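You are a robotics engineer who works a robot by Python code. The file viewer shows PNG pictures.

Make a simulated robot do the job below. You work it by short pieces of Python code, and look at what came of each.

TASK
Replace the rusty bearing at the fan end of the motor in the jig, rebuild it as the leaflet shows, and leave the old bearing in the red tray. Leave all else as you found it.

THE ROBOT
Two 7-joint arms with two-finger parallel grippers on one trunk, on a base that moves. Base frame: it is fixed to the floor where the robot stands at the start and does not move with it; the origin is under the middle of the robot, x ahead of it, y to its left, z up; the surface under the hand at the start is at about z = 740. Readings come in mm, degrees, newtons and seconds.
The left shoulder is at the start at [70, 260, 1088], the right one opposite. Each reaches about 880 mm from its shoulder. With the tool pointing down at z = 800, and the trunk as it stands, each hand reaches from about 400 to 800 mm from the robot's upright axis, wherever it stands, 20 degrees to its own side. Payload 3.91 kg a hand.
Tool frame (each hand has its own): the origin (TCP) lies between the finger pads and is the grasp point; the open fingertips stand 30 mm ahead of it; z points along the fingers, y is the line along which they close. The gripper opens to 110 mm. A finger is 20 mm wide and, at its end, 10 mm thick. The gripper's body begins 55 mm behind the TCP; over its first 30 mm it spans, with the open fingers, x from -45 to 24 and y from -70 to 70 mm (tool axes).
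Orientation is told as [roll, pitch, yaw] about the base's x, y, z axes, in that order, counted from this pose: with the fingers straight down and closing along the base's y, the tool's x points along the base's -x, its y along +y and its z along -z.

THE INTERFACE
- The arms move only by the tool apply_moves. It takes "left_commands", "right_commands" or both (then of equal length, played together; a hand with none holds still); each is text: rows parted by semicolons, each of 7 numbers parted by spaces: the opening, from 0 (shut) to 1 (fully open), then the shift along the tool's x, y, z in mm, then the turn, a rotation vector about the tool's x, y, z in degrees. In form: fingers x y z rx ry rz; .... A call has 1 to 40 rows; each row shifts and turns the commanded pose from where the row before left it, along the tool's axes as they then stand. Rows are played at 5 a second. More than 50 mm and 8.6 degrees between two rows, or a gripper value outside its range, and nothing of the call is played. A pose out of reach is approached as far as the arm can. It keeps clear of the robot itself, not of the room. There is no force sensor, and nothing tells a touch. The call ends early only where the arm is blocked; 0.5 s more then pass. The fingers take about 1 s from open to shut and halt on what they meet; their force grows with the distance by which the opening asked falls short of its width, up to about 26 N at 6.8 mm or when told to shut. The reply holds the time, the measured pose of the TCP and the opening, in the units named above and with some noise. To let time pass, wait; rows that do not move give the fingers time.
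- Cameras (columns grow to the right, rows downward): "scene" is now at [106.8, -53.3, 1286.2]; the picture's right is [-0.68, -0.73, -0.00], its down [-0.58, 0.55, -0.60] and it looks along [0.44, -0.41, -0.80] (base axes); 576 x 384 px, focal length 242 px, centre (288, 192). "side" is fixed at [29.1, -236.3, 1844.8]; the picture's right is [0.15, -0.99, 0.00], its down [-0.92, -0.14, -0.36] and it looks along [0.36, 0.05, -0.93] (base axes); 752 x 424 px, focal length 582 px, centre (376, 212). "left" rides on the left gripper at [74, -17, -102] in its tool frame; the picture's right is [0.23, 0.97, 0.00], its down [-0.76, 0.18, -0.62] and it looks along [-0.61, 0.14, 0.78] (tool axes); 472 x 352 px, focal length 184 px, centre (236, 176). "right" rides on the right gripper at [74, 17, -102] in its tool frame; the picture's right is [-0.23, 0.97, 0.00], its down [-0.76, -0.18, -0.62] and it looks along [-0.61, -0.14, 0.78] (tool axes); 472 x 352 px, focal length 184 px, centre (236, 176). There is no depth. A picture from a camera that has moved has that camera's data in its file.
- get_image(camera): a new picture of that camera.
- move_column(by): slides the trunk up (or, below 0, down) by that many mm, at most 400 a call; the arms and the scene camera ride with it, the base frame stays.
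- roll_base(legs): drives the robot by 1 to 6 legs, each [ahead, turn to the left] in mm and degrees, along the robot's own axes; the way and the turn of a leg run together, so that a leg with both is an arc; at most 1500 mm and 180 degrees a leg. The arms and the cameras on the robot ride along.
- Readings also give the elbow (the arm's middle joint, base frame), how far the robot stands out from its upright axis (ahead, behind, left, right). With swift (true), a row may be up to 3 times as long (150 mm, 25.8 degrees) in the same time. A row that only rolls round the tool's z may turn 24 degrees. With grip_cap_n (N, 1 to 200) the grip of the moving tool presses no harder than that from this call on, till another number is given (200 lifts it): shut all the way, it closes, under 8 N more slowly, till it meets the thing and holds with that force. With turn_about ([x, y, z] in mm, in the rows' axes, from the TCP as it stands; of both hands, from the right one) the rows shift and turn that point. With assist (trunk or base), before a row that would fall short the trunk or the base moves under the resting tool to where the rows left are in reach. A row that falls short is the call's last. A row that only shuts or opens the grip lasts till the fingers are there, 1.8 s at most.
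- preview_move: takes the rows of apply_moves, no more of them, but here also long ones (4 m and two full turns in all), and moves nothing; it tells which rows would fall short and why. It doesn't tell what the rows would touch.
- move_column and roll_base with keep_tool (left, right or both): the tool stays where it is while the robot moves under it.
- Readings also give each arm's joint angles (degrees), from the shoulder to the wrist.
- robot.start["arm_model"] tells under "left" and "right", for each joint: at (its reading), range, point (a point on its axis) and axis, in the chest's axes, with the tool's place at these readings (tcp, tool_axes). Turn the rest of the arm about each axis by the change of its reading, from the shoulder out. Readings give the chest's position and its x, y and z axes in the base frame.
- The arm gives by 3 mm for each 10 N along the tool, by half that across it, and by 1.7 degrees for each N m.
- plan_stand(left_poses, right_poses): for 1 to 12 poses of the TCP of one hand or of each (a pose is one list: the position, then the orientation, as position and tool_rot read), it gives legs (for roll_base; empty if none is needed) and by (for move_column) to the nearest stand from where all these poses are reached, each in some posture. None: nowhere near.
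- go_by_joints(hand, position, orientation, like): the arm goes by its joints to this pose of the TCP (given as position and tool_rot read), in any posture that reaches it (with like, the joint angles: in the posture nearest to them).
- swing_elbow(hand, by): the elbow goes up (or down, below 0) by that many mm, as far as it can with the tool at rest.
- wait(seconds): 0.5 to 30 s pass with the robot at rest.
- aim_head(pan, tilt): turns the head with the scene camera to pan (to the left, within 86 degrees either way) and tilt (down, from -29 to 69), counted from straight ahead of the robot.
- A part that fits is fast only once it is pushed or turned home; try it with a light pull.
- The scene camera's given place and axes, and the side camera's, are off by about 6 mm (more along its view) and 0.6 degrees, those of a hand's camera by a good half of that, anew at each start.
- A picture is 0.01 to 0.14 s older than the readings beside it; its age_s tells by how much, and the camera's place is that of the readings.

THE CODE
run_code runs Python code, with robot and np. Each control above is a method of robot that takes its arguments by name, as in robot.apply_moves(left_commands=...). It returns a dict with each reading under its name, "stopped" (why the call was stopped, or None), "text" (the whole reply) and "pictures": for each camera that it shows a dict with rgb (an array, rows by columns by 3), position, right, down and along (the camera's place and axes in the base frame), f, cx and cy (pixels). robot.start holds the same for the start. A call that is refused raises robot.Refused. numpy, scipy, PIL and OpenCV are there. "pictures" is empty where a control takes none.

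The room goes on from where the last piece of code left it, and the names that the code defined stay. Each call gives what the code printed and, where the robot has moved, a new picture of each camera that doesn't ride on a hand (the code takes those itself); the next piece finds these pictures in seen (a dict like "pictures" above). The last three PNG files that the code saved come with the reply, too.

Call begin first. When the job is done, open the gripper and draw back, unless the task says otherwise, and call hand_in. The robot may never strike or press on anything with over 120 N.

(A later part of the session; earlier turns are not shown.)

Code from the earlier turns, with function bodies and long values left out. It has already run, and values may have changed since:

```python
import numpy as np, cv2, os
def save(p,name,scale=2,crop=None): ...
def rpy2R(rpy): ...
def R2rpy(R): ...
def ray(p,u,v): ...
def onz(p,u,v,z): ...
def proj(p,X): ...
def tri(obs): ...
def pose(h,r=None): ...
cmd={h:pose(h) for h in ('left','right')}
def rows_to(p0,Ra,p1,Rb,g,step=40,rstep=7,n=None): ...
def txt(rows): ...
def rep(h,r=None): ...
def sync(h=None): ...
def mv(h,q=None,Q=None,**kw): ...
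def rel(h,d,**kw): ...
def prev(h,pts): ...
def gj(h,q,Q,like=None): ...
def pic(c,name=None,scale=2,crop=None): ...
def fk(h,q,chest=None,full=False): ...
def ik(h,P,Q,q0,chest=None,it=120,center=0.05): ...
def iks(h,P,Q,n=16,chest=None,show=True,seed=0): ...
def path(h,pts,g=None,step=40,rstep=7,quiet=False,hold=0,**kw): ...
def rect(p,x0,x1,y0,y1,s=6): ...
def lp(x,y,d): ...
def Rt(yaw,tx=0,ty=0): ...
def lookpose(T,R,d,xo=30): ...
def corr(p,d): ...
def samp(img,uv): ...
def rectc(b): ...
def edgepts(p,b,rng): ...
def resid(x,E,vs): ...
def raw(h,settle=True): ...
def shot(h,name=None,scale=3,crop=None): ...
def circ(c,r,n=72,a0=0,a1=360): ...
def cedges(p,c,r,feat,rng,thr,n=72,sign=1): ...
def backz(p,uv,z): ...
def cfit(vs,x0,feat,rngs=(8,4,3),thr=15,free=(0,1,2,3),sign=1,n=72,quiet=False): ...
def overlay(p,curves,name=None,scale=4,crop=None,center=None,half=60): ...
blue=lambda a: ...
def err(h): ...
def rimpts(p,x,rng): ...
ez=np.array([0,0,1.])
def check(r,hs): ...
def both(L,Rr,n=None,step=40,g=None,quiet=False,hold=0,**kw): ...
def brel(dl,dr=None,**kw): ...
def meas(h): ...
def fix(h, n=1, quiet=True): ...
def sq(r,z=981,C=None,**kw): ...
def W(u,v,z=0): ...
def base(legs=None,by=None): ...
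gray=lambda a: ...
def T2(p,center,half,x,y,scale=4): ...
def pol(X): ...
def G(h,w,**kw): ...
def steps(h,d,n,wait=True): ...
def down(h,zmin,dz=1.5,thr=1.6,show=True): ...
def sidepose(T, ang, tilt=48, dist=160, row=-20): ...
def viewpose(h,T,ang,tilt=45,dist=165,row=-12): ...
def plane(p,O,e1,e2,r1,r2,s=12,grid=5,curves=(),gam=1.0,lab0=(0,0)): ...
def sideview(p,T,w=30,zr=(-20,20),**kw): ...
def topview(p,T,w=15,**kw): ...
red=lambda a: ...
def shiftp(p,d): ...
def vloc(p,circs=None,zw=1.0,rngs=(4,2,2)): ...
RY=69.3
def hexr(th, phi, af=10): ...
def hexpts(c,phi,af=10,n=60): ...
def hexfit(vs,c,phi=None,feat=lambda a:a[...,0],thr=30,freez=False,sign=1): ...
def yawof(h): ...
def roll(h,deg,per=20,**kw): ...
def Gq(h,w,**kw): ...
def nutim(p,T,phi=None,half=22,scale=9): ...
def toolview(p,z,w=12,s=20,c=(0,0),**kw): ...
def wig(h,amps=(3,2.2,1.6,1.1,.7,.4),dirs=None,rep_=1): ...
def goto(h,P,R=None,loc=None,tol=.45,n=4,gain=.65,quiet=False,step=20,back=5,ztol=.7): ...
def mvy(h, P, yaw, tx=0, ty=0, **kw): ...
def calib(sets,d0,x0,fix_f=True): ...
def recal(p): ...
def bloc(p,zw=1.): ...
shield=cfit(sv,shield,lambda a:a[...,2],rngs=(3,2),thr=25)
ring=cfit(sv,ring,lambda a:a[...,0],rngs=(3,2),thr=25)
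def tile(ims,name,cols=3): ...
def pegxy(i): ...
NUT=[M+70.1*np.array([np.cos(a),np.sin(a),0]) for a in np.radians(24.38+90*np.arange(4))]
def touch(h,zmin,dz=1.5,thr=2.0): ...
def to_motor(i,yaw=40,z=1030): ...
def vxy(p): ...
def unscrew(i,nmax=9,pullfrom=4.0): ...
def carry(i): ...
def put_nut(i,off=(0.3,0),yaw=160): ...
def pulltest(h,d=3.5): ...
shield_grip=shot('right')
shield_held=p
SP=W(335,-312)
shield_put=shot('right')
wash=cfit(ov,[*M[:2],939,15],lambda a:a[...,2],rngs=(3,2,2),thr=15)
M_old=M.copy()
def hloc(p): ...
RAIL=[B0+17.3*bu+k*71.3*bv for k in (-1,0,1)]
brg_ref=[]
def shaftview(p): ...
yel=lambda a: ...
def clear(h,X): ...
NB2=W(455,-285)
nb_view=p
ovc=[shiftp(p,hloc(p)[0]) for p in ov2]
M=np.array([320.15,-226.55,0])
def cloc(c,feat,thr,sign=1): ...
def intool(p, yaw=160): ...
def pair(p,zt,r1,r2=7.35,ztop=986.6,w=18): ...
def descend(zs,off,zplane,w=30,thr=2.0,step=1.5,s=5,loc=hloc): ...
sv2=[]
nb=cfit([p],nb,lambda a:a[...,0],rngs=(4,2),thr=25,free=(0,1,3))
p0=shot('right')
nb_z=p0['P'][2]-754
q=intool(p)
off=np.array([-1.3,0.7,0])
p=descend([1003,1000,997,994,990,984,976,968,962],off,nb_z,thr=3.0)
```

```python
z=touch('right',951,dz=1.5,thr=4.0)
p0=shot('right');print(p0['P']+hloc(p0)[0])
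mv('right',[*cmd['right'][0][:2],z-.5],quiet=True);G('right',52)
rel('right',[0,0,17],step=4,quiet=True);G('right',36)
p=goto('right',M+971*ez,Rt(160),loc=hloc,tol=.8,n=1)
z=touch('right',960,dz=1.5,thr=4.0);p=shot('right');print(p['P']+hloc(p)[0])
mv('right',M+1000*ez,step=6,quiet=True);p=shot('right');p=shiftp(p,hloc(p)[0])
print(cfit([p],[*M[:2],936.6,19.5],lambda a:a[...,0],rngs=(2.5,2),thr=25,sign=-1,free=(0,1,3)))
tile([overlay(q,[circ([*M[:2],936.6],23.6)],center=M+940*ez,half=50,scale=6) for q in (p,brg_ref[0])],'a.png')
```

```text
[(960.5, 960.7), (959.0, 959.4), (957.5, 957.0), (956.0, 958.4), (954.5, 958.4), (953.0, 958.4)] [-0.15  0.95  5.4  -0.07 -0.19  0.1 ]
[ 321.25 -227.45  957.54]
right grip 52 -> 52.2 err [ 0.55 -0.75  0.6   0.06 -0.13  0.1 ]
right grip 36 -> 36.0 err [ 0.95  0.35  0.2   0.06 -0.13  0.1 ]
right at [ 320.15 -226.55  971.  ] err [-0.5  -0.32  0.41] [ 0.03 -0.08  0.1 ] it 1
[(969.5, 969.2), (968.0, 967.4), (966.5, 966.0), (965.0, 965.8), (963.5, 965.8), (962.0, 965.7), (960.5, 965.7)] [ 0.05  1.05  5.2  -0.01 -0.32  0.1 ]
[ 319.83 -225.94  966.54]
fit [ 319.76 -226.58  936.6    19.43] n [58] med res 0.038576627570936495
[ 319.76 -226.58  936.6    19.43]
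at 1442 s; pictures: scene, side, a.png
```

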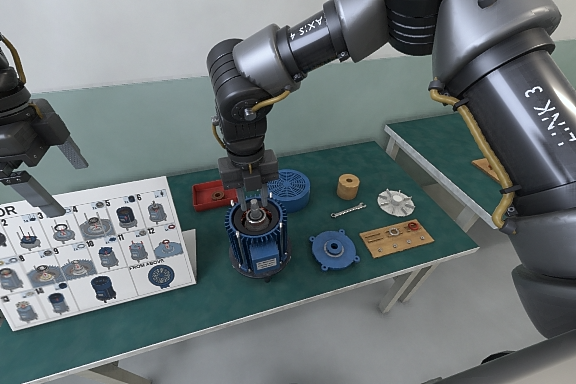

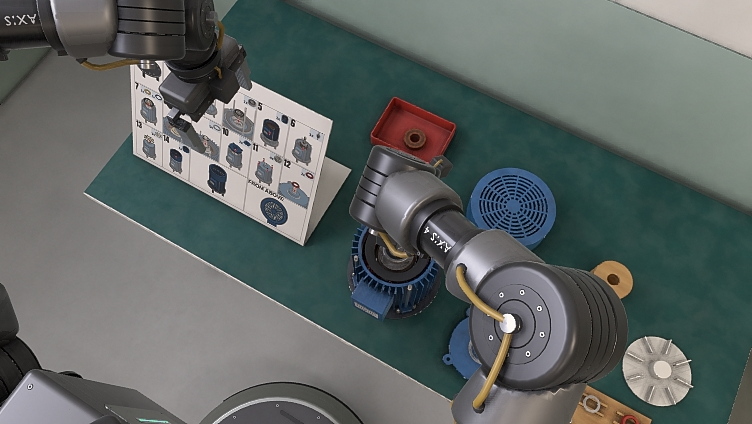

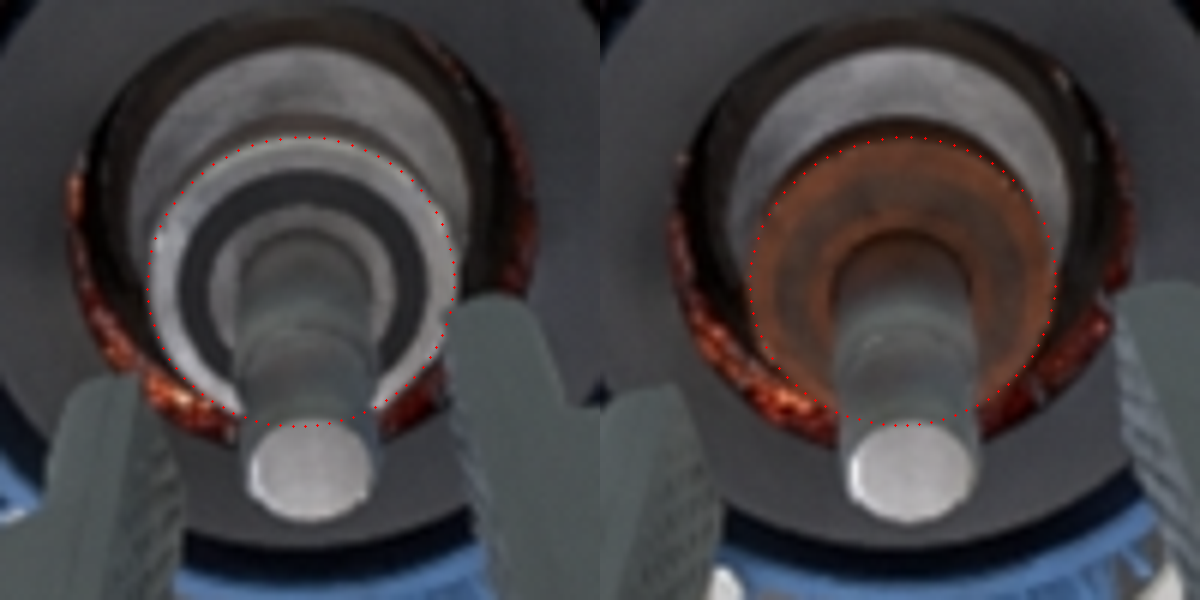

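```python
mv('right',M+1040*ez,quiet=True);mvy('right',W(350,-330,1030),RY,quiet=True,g=38/110)
mv('right',RAIL[1]+815*ez,quiet=True);p=shot('right')
wfeat=lambda a:a[...,2]
wt=cfit([p],[*RAIL[1][:2],754.5,15.2],wfeat,rngs=(4,2),thr=20,free=(0,1,3))
p=goto('right',[*wt[:2],791],Rt(RY),loc=cloc(wt,wfeat,20),tol=.5)
mv('right',[*wt[:2],780],step=4)
G('right',0)
p0=shot('right');rel('right',[0,0,15],step=4,quiet=True);rel('right',[0,0,60],step=15,quiet=True);p=shot('right');print(p0['P'],p['w'])
w_z=p0['P'][2]-754.7
o1=cfit([intool(p)],[0,0,-w_z,15.2],wfeat,rngs=(3,2),thr=20,free=(0,1,3))
tile([toolview(q,w_z,w=22,s=12,grid=5) for q in (p0,p)],'a.png')
```

```text
fit [ 140.97 -605.89  754.5    15.16] n [72] med res 0.05940236209799554
right at [ 140.97 -605.89  791.  ] err [ 0.23 -0.36  0.48] [0.02 0.08 0.09] it 3
right pos [ 141.9 -606.3  778.8] rot [ 0.1  0.  69.4] w 37.9 j [  93.   54. -123.   92.  -59.    1.   36.] el [ -61. -628. 1165.] stop None
   err [ 0.93 -0.41 -1.2 ] [0.04 0.09 0.1 ]
right grip 0 -> 29.0 err [ 2.73 -0.91 -1.    0.04  0.09  0.1 ]
[ 143.09 -606.68  779.15] 29.0
fit [  0.38  -0.08 -24.45  14.99] n [72] med res 0.12938868228801237
at 1460 s; pictures: scene, side, a.png
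```

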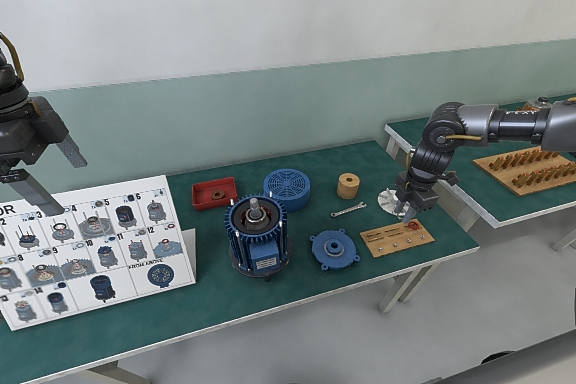

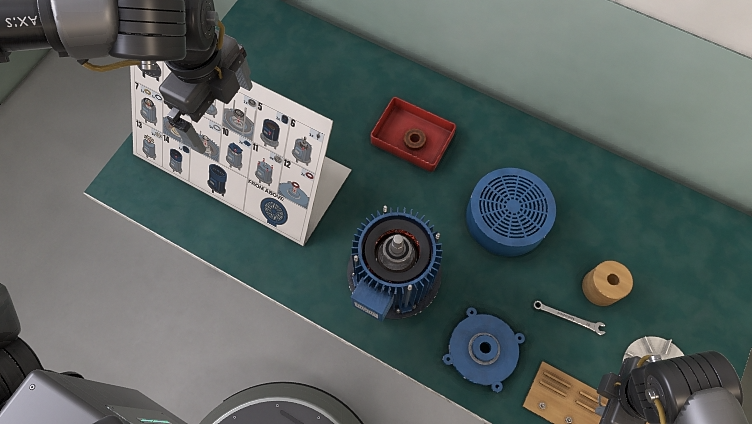

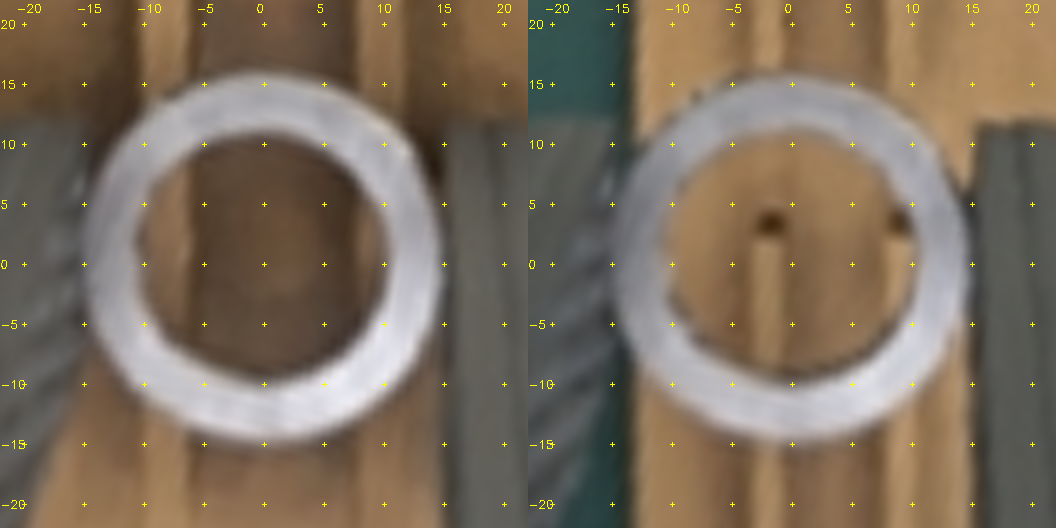

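```python
off=np.array([0.3,-0.1,0])
path('right',[([*cmd['right'][0][:2],900],None),(W(350,-300,1040),Rt(110)),(M-off+1040*ez,Rt(160))],quiet=True,step=20)
p=goto('right',M-off+1018*ez,Rt(160),loc=hloc,tol=.4)
p=descend([1011],off,w_z,thr=2.8,s=8);pp=shiftp(p,hloc(p)[0])
a=cfit([pp],[*M[:2],986.6,7.3],wfeat,rngs=(2,2),thr=10,free=(0,1,3));b_=cfit([pp],[*M[:2],pp['P'][2]-w_z,15],wfeat,rngs=(2.5,2),thr=20,free=(0,1,3))
dd=a[:2]-b_[:2];print(dd)
if np.hypot(*dd)<1.5:
    rel('right',[*(dd*.7),0],quiet=True)
    p=descend([1000,995,992,989,986,980,974,970],off,w_z,thr=3.0,w=22,s=7)
```

```text
right at [ 319.85 -226.45 1018.  ] err [ 0.25  0.22 -0.31] [ 0.12  0.11 -0.03] it 1
1011 [   0.48    0.16 1010.99] dz -0.9 29.0
fit [ 320.37 -226.77  986.6     7.23] n [72] med res 0.038731460744234614
fit [ 320.9  -226.18  986.54   15.37] n [57] med res 0.24159199163637268
[-0.53 -0.59]
1000 [ -0.35  -0.15 999.84] dz -0.7 29.0
995 [ -0.03  -0.78 994.95] dz 0.1 29.0
992 [ -0.62  -0.86 991.31] dz -0.6 29.0
989 [ -1.11  -0.26 989.  ] dz 0.2 29.0
986 [ -0.61  -0.4  985.92] dz 0.8 29.0
980 [ -0.79  -0.41 980.01] dz -0.4 29.0
974 [ -0.48  -0.07 974.75] dz 0.7 29.0
970 [ -0.1    0.03 970.68] dz 0.6 29.0
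at 1483 s; pictures: scene, side, a.png
```

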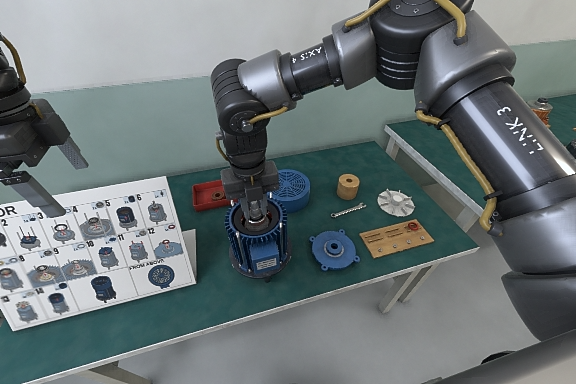

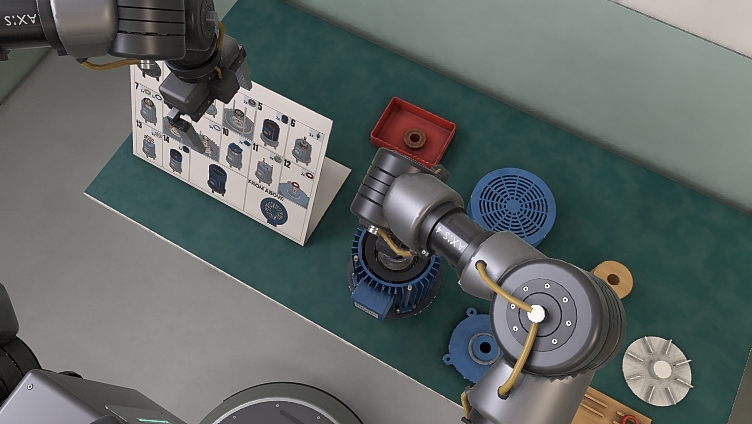

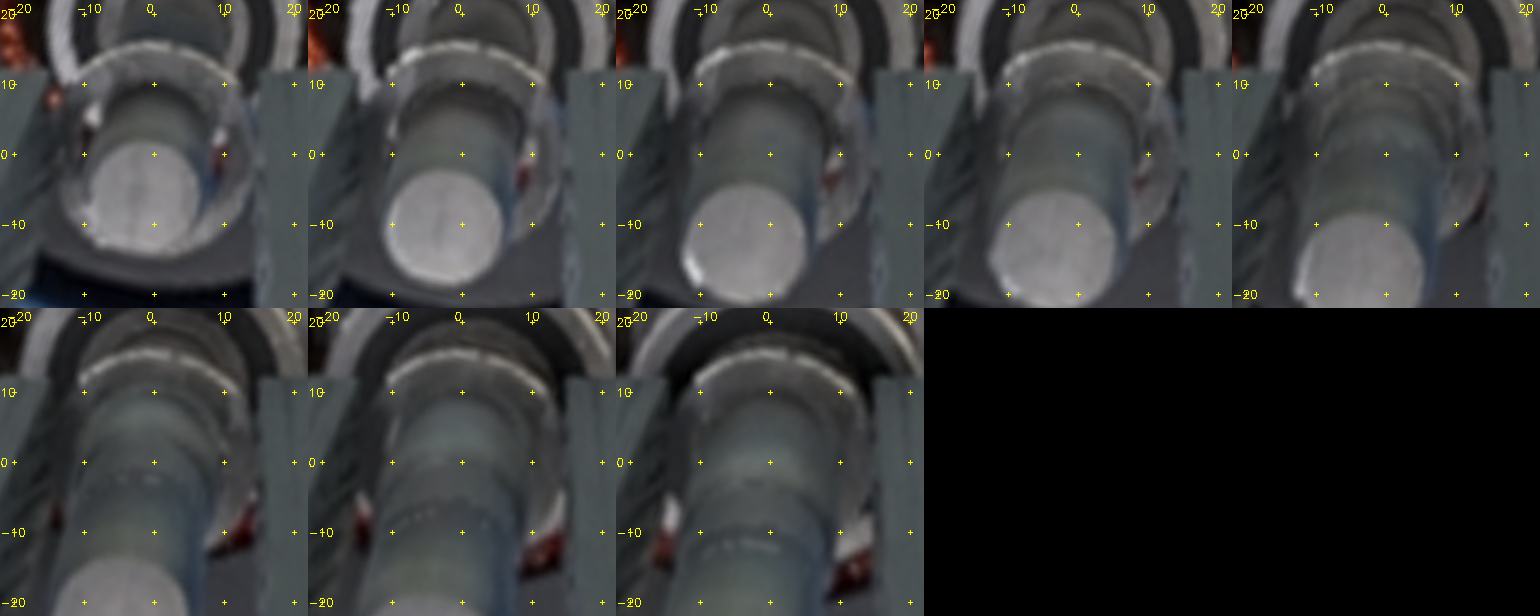

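```python
z=touch('right',963,dz=1.2,thr=1.8)
mv('right',[*cmd['right'][0][:2],z],quiet=True);G('right',37)
rel('right',[0,0,9],step=3,quiet=True);G('right',23.5)
z=touch('right',964,dz=1.5,thr=2.8);p=shot('right');print(p['P']+hloc(p)[0])
rel('right',[0,0,6],quiet=True,step=3);G('right',40)
mv('right',M+1035*ez,step=8,quiet=True);mv('right',None,None,g=1,quiet=True)
wv=[]
for yaw in (160,70,250):
    mvy('right',lookpose(M+950*ez,Rt(yaw),72,10),yaw,quiet=True);p=shot('right');wv.append(shiftp(p,hloc(p)[0]))
mvy('right',M+1040*ez,160,quiet=True)
print(cfit(wv,wash,wfeat,rngs=(2.5,2),thr=15),wash)
tile([overlay(c,[circ(wash[:3],15.2)],center=M+945*ez,half=50,scale=6) for c in wv],'a.png',3)
```

```text
[(968.8, 969.2), (967.6, 967.3), (966.4, 967.2), (965.2, 966.8), (964.0, 966.8)] [ 0.12  1.16  2.8   0.03  0.09 -0.1 ]
right grip 37 -> 36.8 err [ 0.02  0.56  0.    0.16  0.15 -0.1 ]
right grip 23.5 -> 24.0 err [ 0.92 -0.34 -1.2   0.16  0.15 -0.1 ]
[(974.3, 974.0), (972.8, 973.6), (971.3, 972.2), (969.8, 969.8), (968.3, 969.6), (966.8, 969.5), (965.3, 969.5)] [ 0.32  0.06  4.2   0.13  0.06 -0.1 ]
[ 319.01 -227.69  968.65]
right grip 40 -> 39.8 err [-0.38  1.46 -0.3   0.07  0.19 -0.1 ]
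fit [ 320.67 -226.57  939.8    15.26] n [57, 56, 61] med res 0.1556580893004078
[ 320.67 -226.57  939.8    15.26] [ 320.52 -226.82  939.48   15.2 ]
at 1518 s; pictures: scene, side, a.png
```

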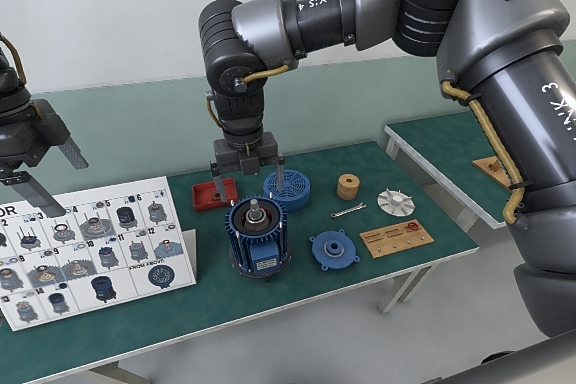

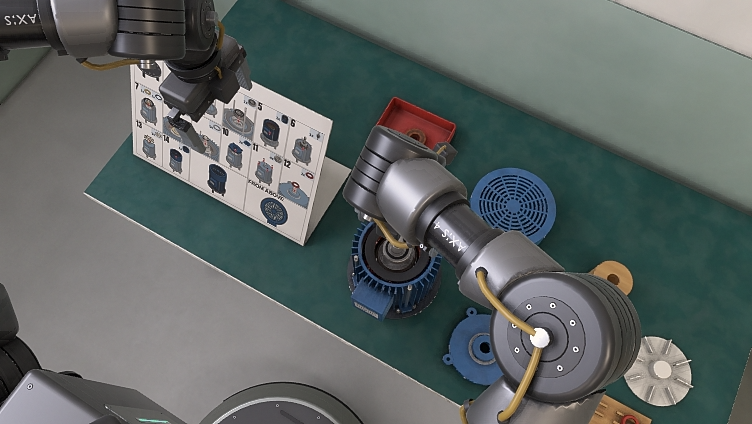

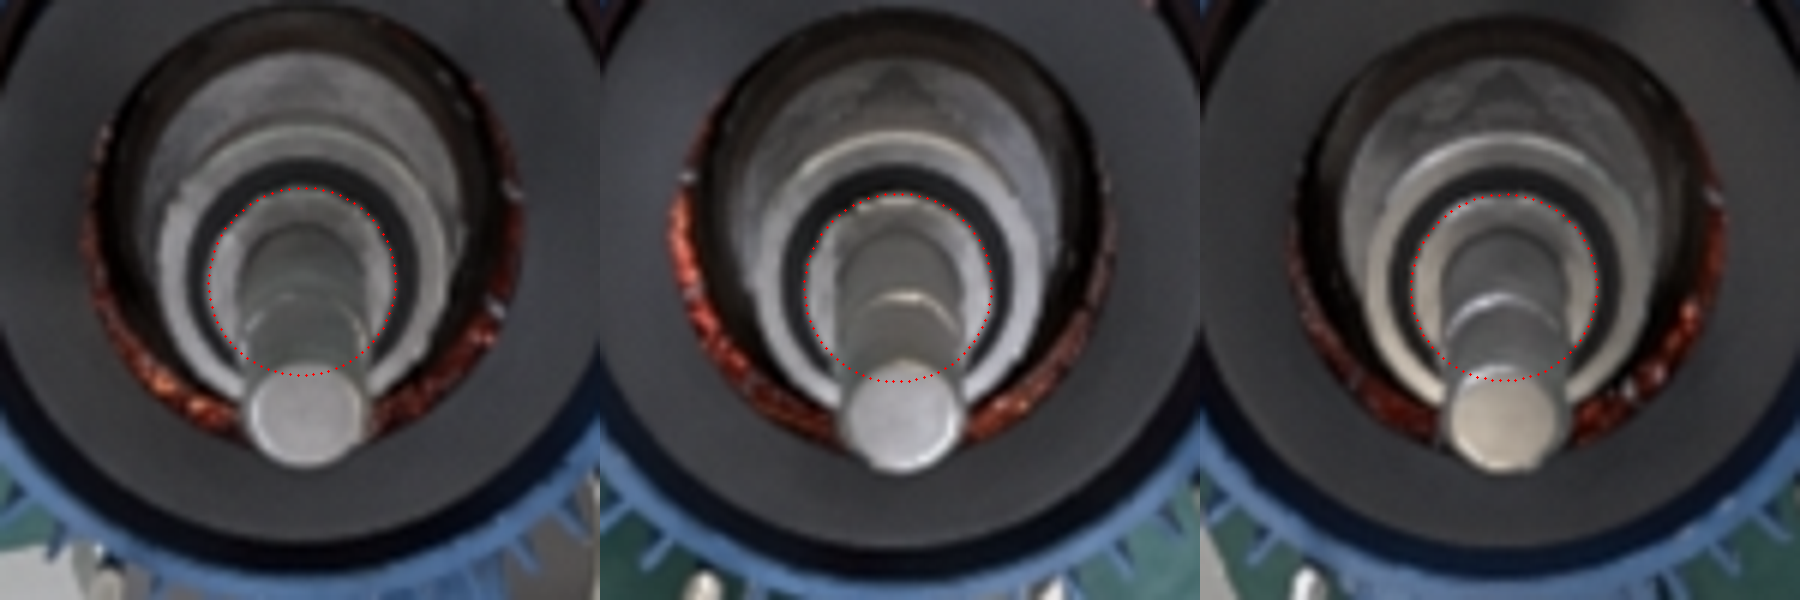

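```python
ST=[]
for n in NUT:
    n0=n-M_old+M+952*ez;vs=sorted(wv+sv2+ovc,key=lambda p:np.linalg.norm(p['position']-n0))[:5]
    o=cfit(vs,[*n0,2.4],lambda a:a[...,0],rngs=(2,1.5),thr=10,free=(0,1,3),n=36);ST.append(o[:3]);print(np.array(pol(o[:3])))
print(np.mean(ST,0))
tile([topview(v,n-M_old+M+952*ez,8,s=18,grid=2) for v in wv for n in NUT],'b.png',4)
mvy('right',SP+1030*ez,160,quiet=True,g=62/110)
mv('right',SP+830*ez,quiet=True);p=shot('right')
dz_=shield_put['P'][2]-shield_grip['P'][2];print(dz_)
rg_t=cfit([p],[*shield_put['P'][:2],ring[2]+dz_,ring[3]],lambda a:a[...,0],rngs=(4,2),thr=25,free=(0,1))
sh_t=cfit([p],[*shield_put['P'][:2],shield[2]+dz_,shield[3]],lambda a:a[...,2],rngs=(4,2),thr=25,free=(0,1))
def lugs(p,c,z,angs=(24.4,-65.6)):
    return [cfit([p],[*(np.array(c[:2])+70*np.array([np.cos(np.radians(a)),np.sin(np.radians(a))])),z,3.6],lambda a:a[...,2],rngs=(3,2,2),thr=15,sign=-1,free=(0,1,3),n=36) for a in angs]
L=lugs(p,rg_t,945.2+dz_);d=L[0][:2]-L[1][:2];print('lug line',np.degrees(np.arctan2(d[1],d[0])),np.hypot(*d))
tile([overlay(p,[circ(l[:3],l[3]) for l in L],scale=3,crop=(100,0,400,220))],'a.png')
```

```text
fit [ 383.87 -197.32  952.      2.3 ] n [19, 24, 17, 36, 36] med res 0.111053075577624
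[ 70.1   24.64 952.  ]
fit [ 290.75 -162.93  952.      2.27] n [31, 35, 28, 0, 22] med res 0.1707313409248743
[ 70.08 114.8  952.  ]
fit [ 256.36 -254.79  952.      2.27] n [33, 35, 32, 0, 27] med res 0.11444280865487766
[  69.76 -156.12  952.  ]
fit [ 348.38 -290.88  952.      2.28] n [36, 36, 36, 15, 18] med res 0.15416351705022402
[ 70.25 -66.31 952.  ]
[ 319.84 -226.48  952.  ]
-185.75109107679611
fit [ 209.77 -409.08  759.43   29.5 ] n [54] med res 0.0838370660870158
fit [ 209.96 -409.08  758.36   64.57] n [54] med res 0.2444337572010724
fit [ 273.78 -380.45  759.45    3.28] n [36] med res 0.02904538894941644
fit [ 238.55 -472.9   759.45    3.49] n [36] med res 0.03302192340715626
lug line 69.13652947460263 98.93192562541442
at 1522 s; pictures: scene, side, b.png, a.png
```

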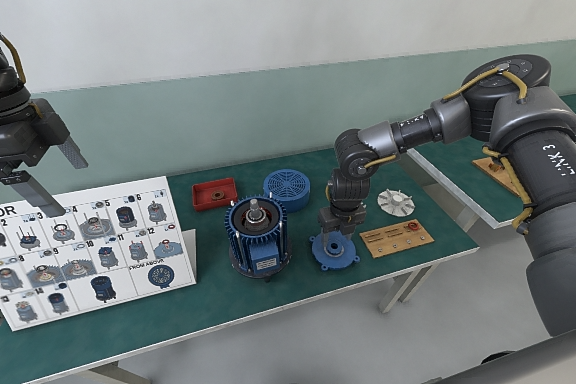

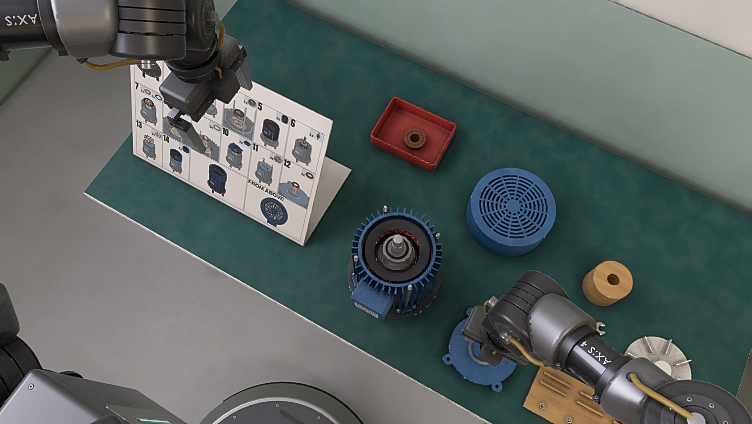

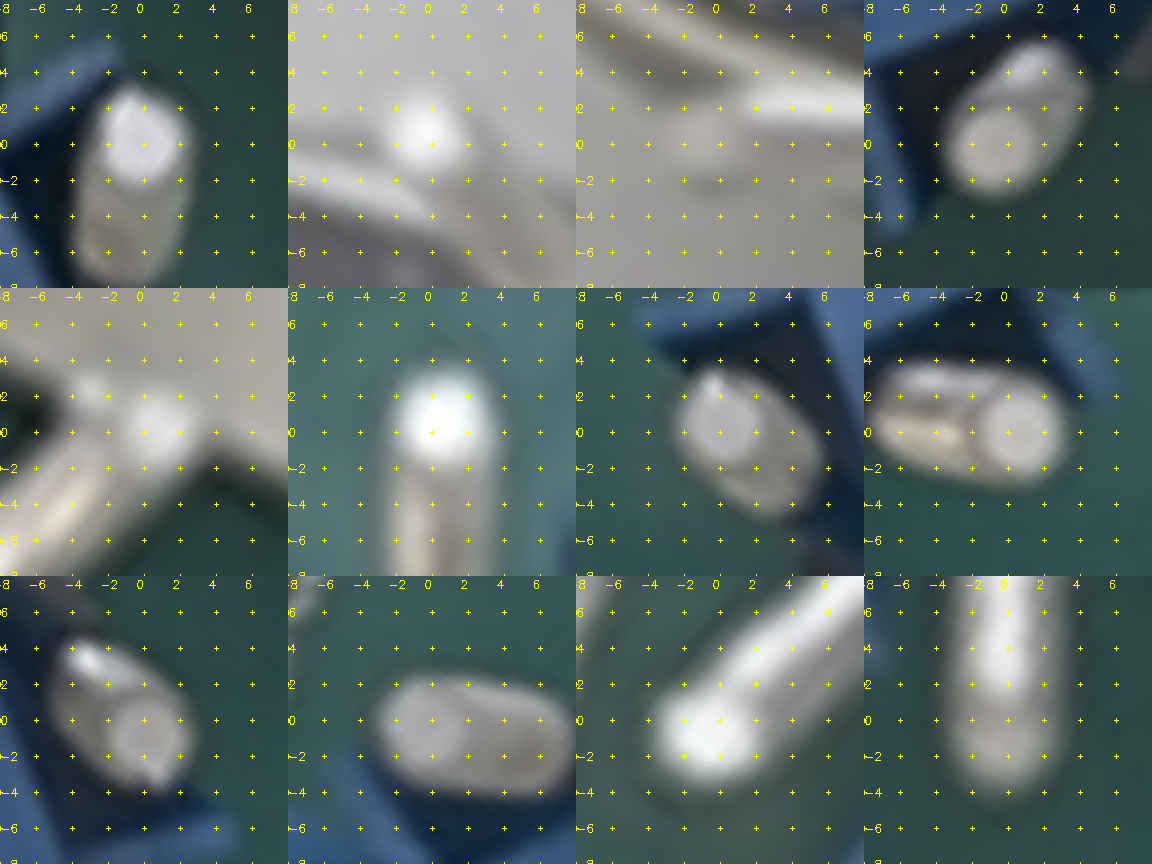

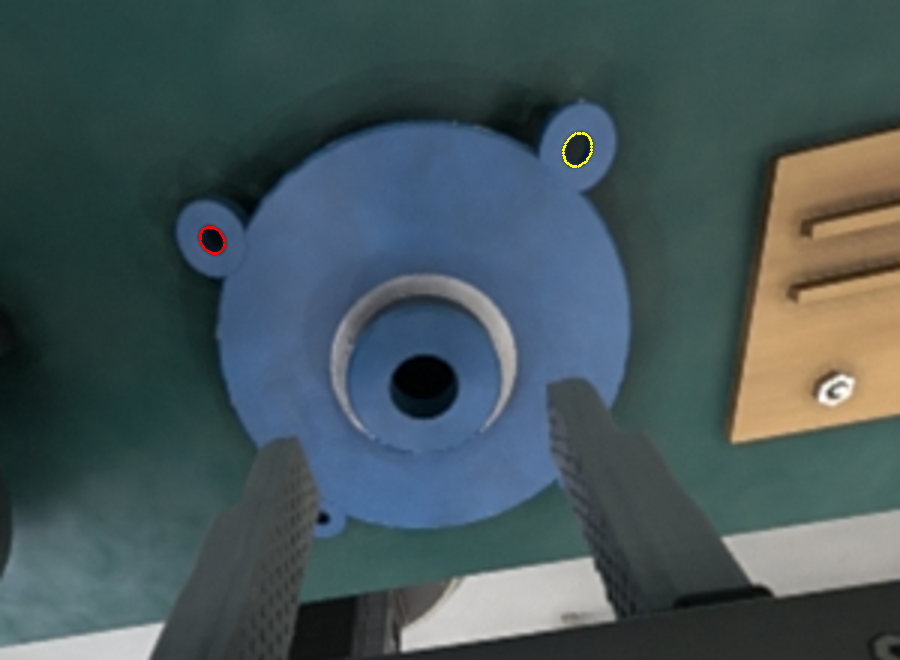

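```python
SC=np.array([*rg_t[:2],0])
p=goto('right',SC+800*ez,Rt(160),loc=cloc(rg_t,lambda a:a[...,0],25),tol=.5)
p=goto('right',SC+790.6*ez,Rt(160),loc=cloc(rg_t,lambda a:a[...,0],25),tol=.7,n=2,back=3)
G('right',0);p0=shot('right')
rel('right',[0,0,15],step=4,quiet=True);rel('right',[0,0,120],step=15,quiet=True);p=shot('right');print(p0['P'],p['w'])
s_z=p0['P'][2]-759.4;q=intool(p)
o1=cfit([q],[0,0,-s_z,29.5],lambda a:a[...,0],rngs=(3,2),thr=25,free=(0,1,3))
o2=cfit([q],[0,0,-s_z-1.07,64.5],lambda a:a[...,2],rngs=(3,2),thr=25,free=(0,1,3))
Lq=lugs(q,o1,-s_z);d=Lq[0][:2]-Lq[1][:2];la=np.degrees(np.arctan2(d[1],d[0]));print('lug line',la,np.hypot(*d),'centre from lugs',(Lq[0][:2]+Lq[1][:2])/2-np.array([d[1],-d[0]])/2)
q0=intool(shield_held);o=cfit([q0],[0,0,-30.8,29.5],lambda a:a[...,0],rngs=(3,2),thr=25,free=(0,1,3));L0_=lugs(q0,o,-30.8)
tile([overlay(v,[],scale=3,crop=(100,0,400,220)) for v in (p0,p)],'a.png')
```

```text
right at [ 209.77 -409.08  800.  ] err [0.17 0.15 0.55] [ 0.   -0.09  0.12] it 4
right at [ 209.77 -409.08  790.6 ] err [0.62 0.28 0.66] [-0.01 -0.07  0.07] it 2
right grip 0 -> 47.0 err [ 0.33  0.58  0.7  -0.09  0.03  0.1 ]
[ 210.16 -408.85  791.14] 47.0
fit [ -0.45   0.31 -31.74  29.31] n [27] med res 0.020299291820240484
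fit [ -0.37   0.62 -32.81  64.15] n [32] med res 0.1612963633662332
fit [ 63.39  28.79 -31.74   3.41] n [36] med res 0.017166676806489756
fit [ 28.22 -63.3  -31.74   3.61] n [36] med res 0.040214010424979296
lug line 69.09469160015217 98.57883864492548 centre from lugs [-0.24  0.34]
fit [  0.97  -0.13 -30.8   29.5 ] n [29] med res 0.04013601111827114
fit [ 65.14  28.59 -30.8    3.45] n [36] med res 0.04131956820761973
fit [ 29.88 -64.09 -30.8    3.61] n [36] med res 0.021877174328602145
at 1538 s; pictures: scene, side, a.png
```

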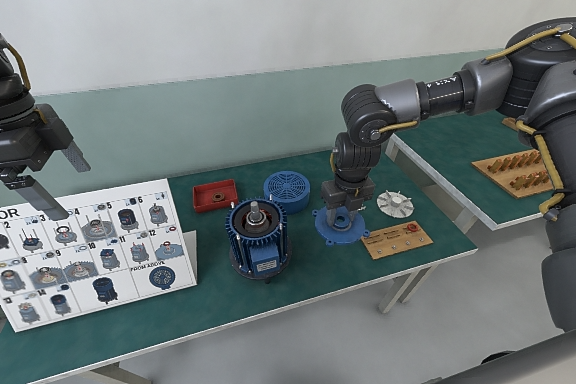

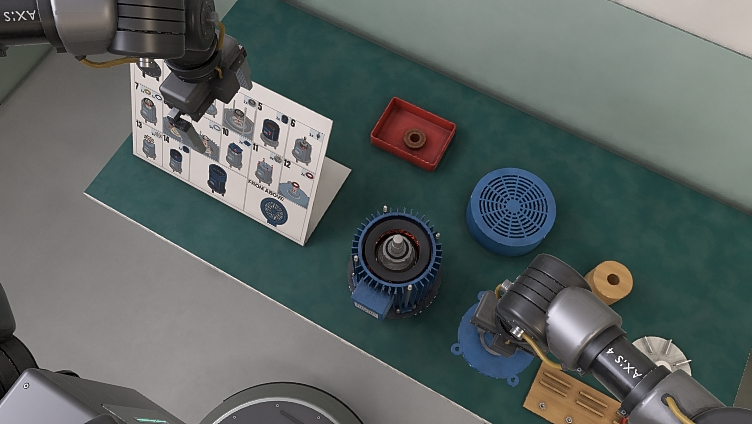

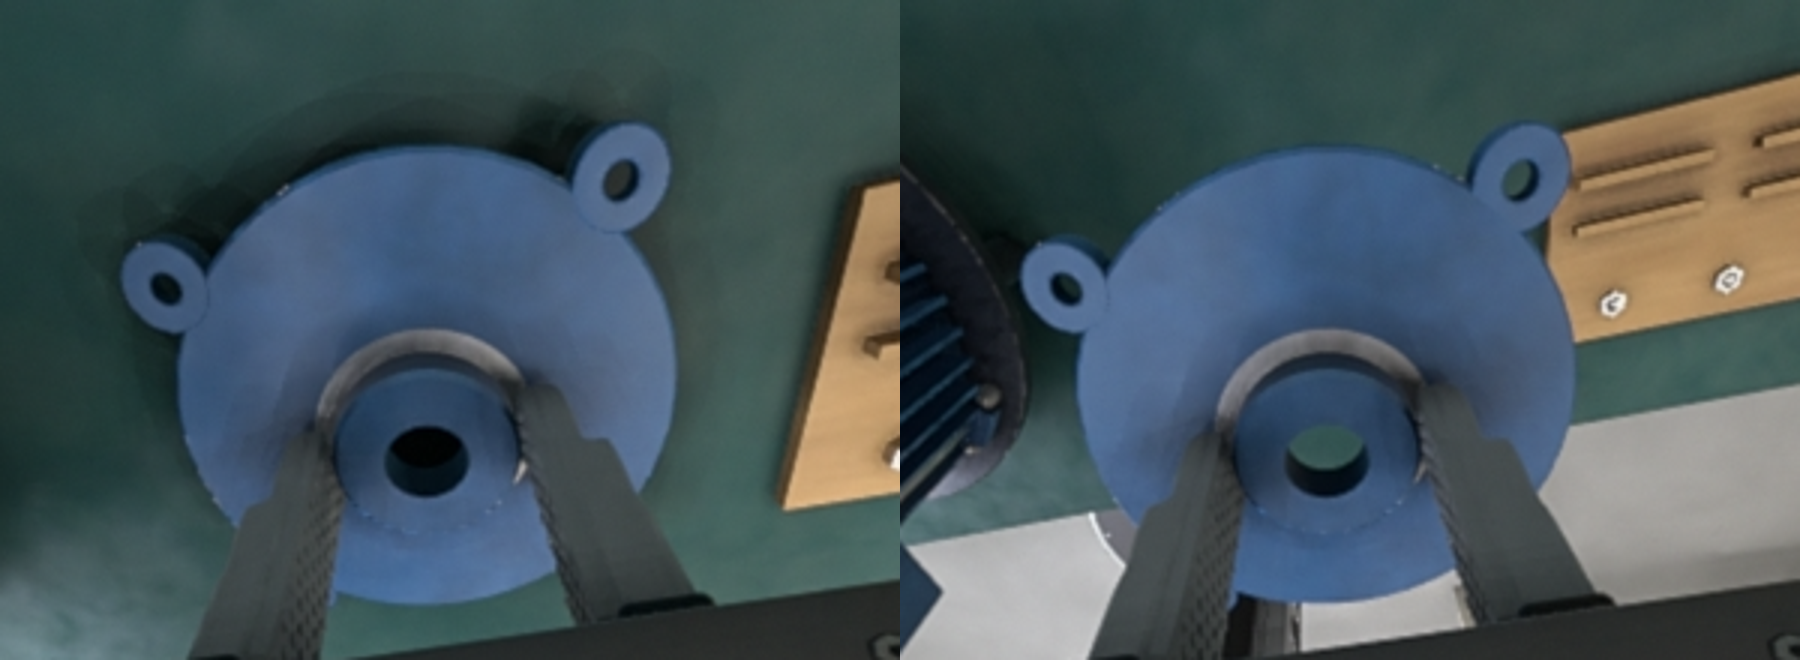

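```python
off=np.array([-0.35,0.3,0]);YS=160.2
path('right',[(SC+1065*ez,None),(M-off+1065*ez,Rt(YS))],quiet=True,step=20)
p=goto('right',M-off+1032*ez,Rt(YS),tol=.4,step=6)
def shv_(p):
    return [topview(p,M+986.6*ez,16,s=10,grid=5,curves=[circ(M+986.6*ez,7.3)])]+[topview(p,ST[i],10,s=16,grid=2) for i in (0,3)]
ims=shv_(p)
for z in (1020,1008):
    mv('right',[*cmd['right'][0][:2],z],quiet=True,step=2);p=shot('right');print(z,p['P']+off-M,p['w']);ims+=shv_(p)
    if p['P'][2]-z>2.8: break
a=cfit([p],[*M[:2],986.6,7.3],wfeat,rngs=(2,2),thr=10,free=(0,1,3))
tile(ims,'a.png',3)
```

```text
right at [ 320.5  -226.85 1032.  ] err [-1.2   0.62  0.84] [-0.01  0.03 -0.11] it 4
1020 [   0.36    0.81 1020.66] 47.0
1008 [  -0.58   -0.3  1008.7 ] 47.0
fit [ 319.75 -226.63  986.6     7.36] n [72] med res 0.06316433206125982
at 1554 s; pictures: scene, side, a.png
```

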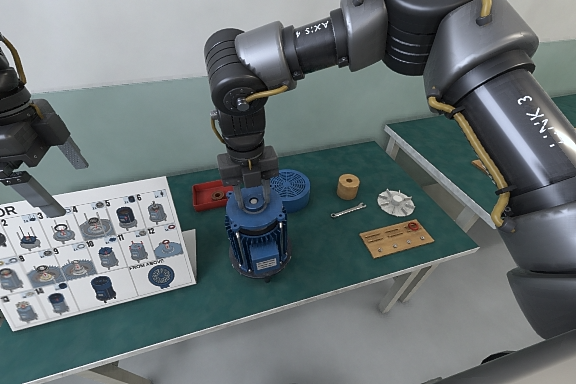

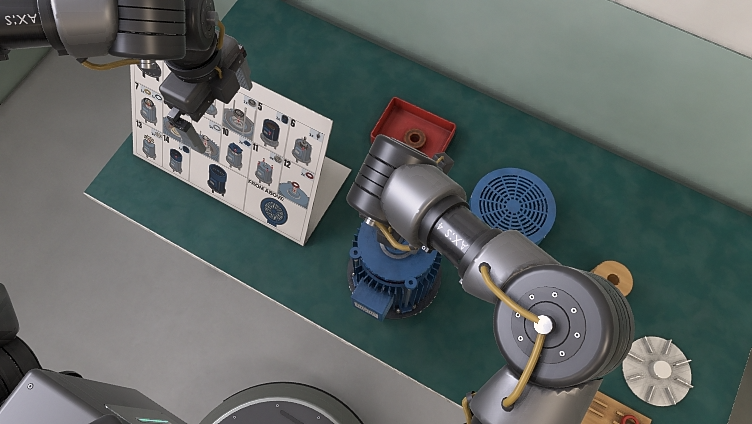

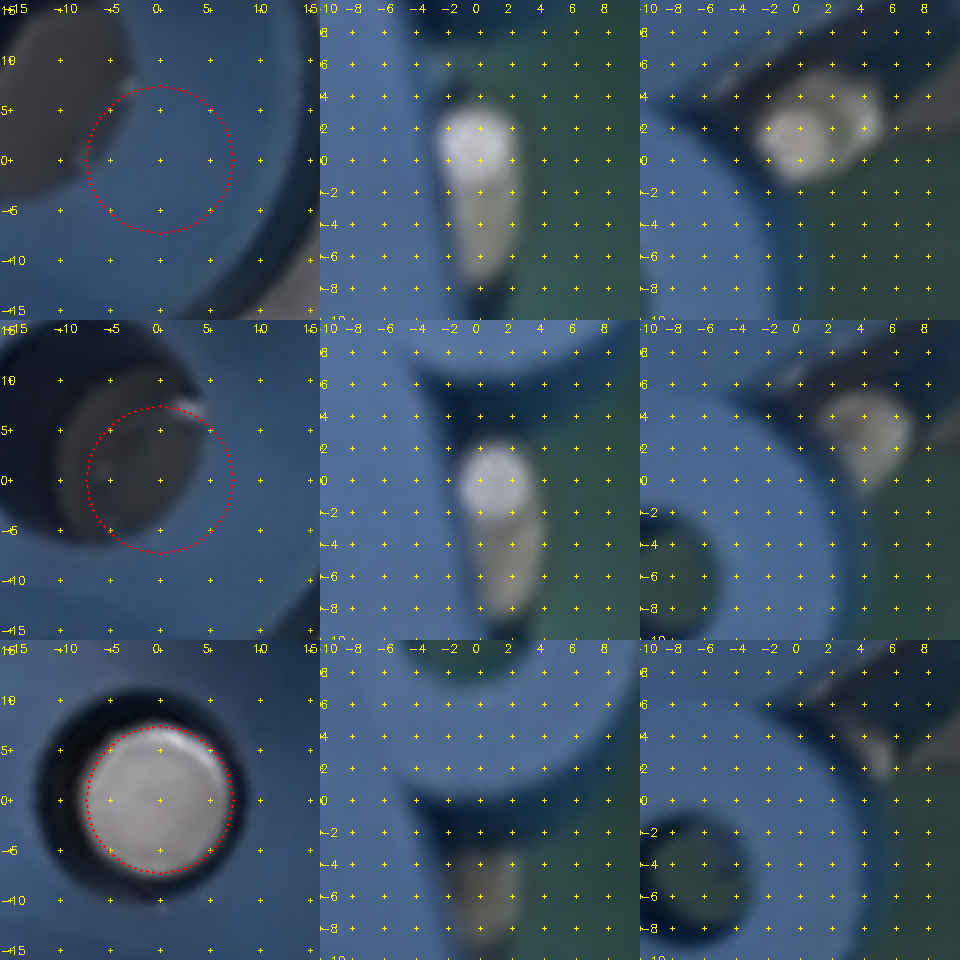

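```python
ims=[]
for z in (1002,997,993,990,987,984,981,978):
    mv('right',[*cmd['right'][0][:2],z],quiet=True,step=1.5);p=shot('right');a=cfit([p],[*M[:2],986.6,7.3],wfeat,rngs=(2,2),thr=10,free=(0,1),quiet=True)
    print(z,p['P']+off-[*a[:2],0],err('right')[3:],p['w']);ims.append(np.vstack([topview(p,ST[i],10,s=11,grid=0) for i in (0,3)]))
    if p['P'][2]-z>3: print('lagging');break
tile(ims,'a.png',8)
```

```text
1002 [  -0.3    -0.05 1001.79] [-0.09  0.03 -0.1 ] 47.0
997 [  0.     0.08 997.43] [-0.09  0.03 -0.1 ] 47.0
993 [  0.39  -0.56 994.17] [-0.09  0.03 -0.1 ] 47.0
990 [ -0.66  -0.35 991.54] [-0.09  0.03 -0.1 ] 47.0
987 [ -0.82   0.16 987.06] [-0.09  0.03 -0.1 ] 47.0
984 [ -0.47   0.   984.03] [-0.09  0.03 -0.1 ] 47.0
981 [ -0.93   0.49 980.28] [-0.09  0.03 -0.1 ] 47.0
978 [ -0.97   0.37 978.81] [-0.13 -0.06 -0.1 ] 47.0
at 1565 s; pictures: scene, side, a.png
```

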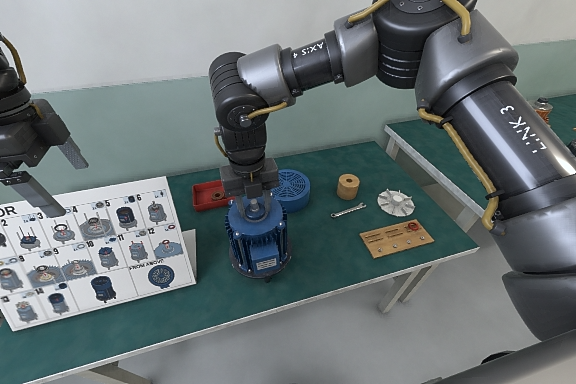

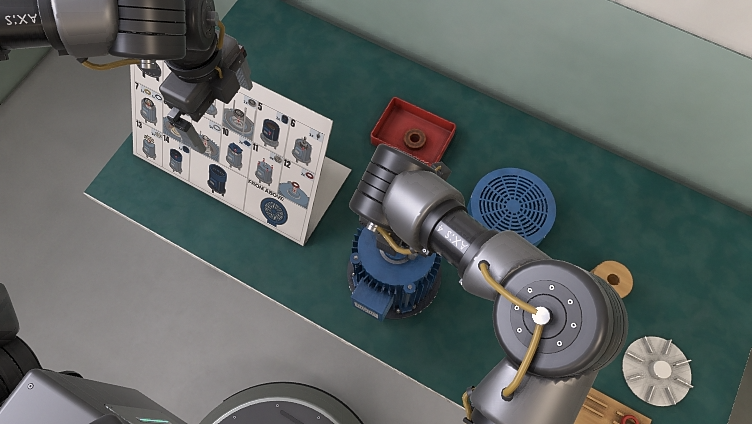

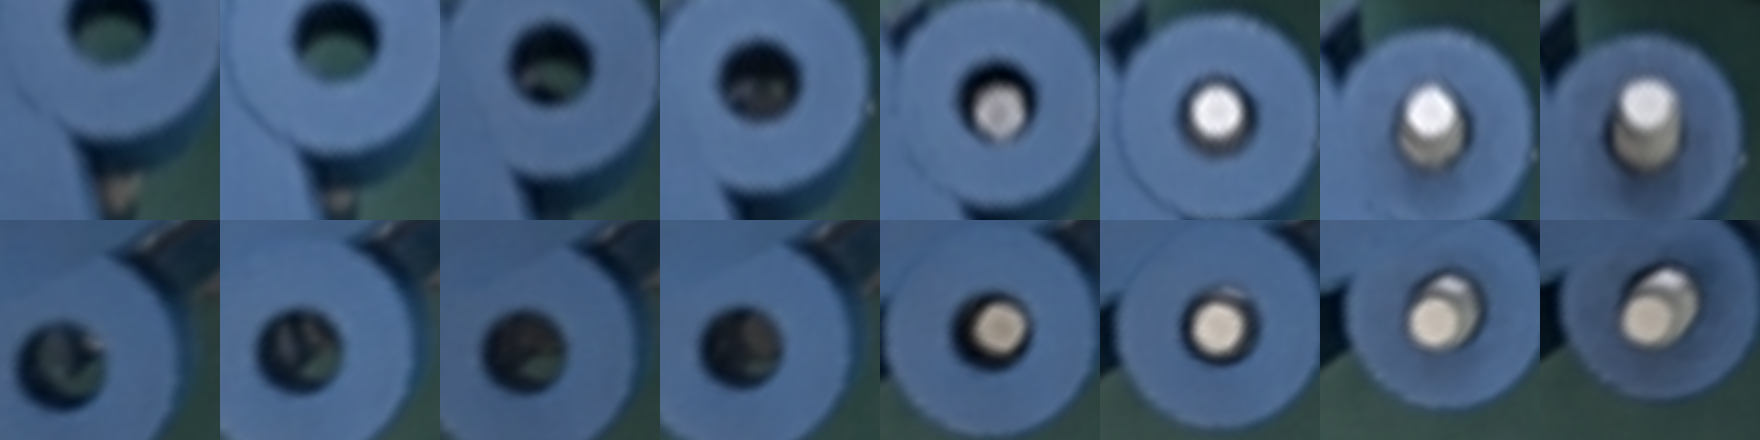

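```python
z=touch('right',970,dz=1.5,thr=5.5)
p0=shot('right');print(p0['P'],'shield top',p0['P'][2]-s_z)
mv('right',[*cmd['right'][0][:2],z-.5],quiet=True);G('right',62)
z=touch('right',968,dz=1.5,thr=5.5);print('fingertips on shield:',shot('right')['P'])
mv('right',M+1030*ez,step=8,quiet=True);mv('right',None,None,g=1,quiet=True)
sv3=[]
for yaw in (160,250,70):
    mvy('right',lookpose(M+955*ez,Rt(yaw),72,10),yaw,quiet=True);sv3.append(shot('right'))
mvy('right',M+1040*ez,160,quiet=True)
shield3=cfit(sv3,shield,lambda a:a[...,2],rngs=(3,2),thr=25);ring3=cfit(sv3,ring,lambda a:a[...,0],rngs=(3,2),thr=25);print(shield,ring)
tile([overlay(c,[],center=M+955*ez,half=100,scale=3.1) for c in sv3],'a.png',3)
```

```text
[(976.5, 977.2), (975.0, 977.2), (973.5, 977.1), (972.0, 977.1), (970.5, 977.1)] [-0.8   1.65  6.6  -0.13 -0.06 -0.1 ]
[ 319.64 -225.74  977.17] shield top 945.4369361575194
right grip 62 -> 62.3 err [ 0.7   1.85  0.3  -0.09  0.03 -0.1 ]
[(975.1, 976.0), (973.6, 974.1), (972.1, 974.1), (970.6, 974.1), (969.1, 974.1), (968.0, 974.1)] [-1.    0.55  6.1  -0.13 -0.06 -0.2 ]
fingertips on shield: [ 319.33 -226.64  974.72]
fit [ 320.3  -225.7   944.83   64.21] n [50, 59, 54] med res 0.1996857681349553
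fit [ 320.28 -225.69  946.25   29.32] n [60, 60, 59] med res 0.13136649156097846
[ 319.96 -225.77  944.11   64.57] [ 319.83 -225.81  945.18   29.5 ]
at 1595 s; pictures: scene, side, a.png
```

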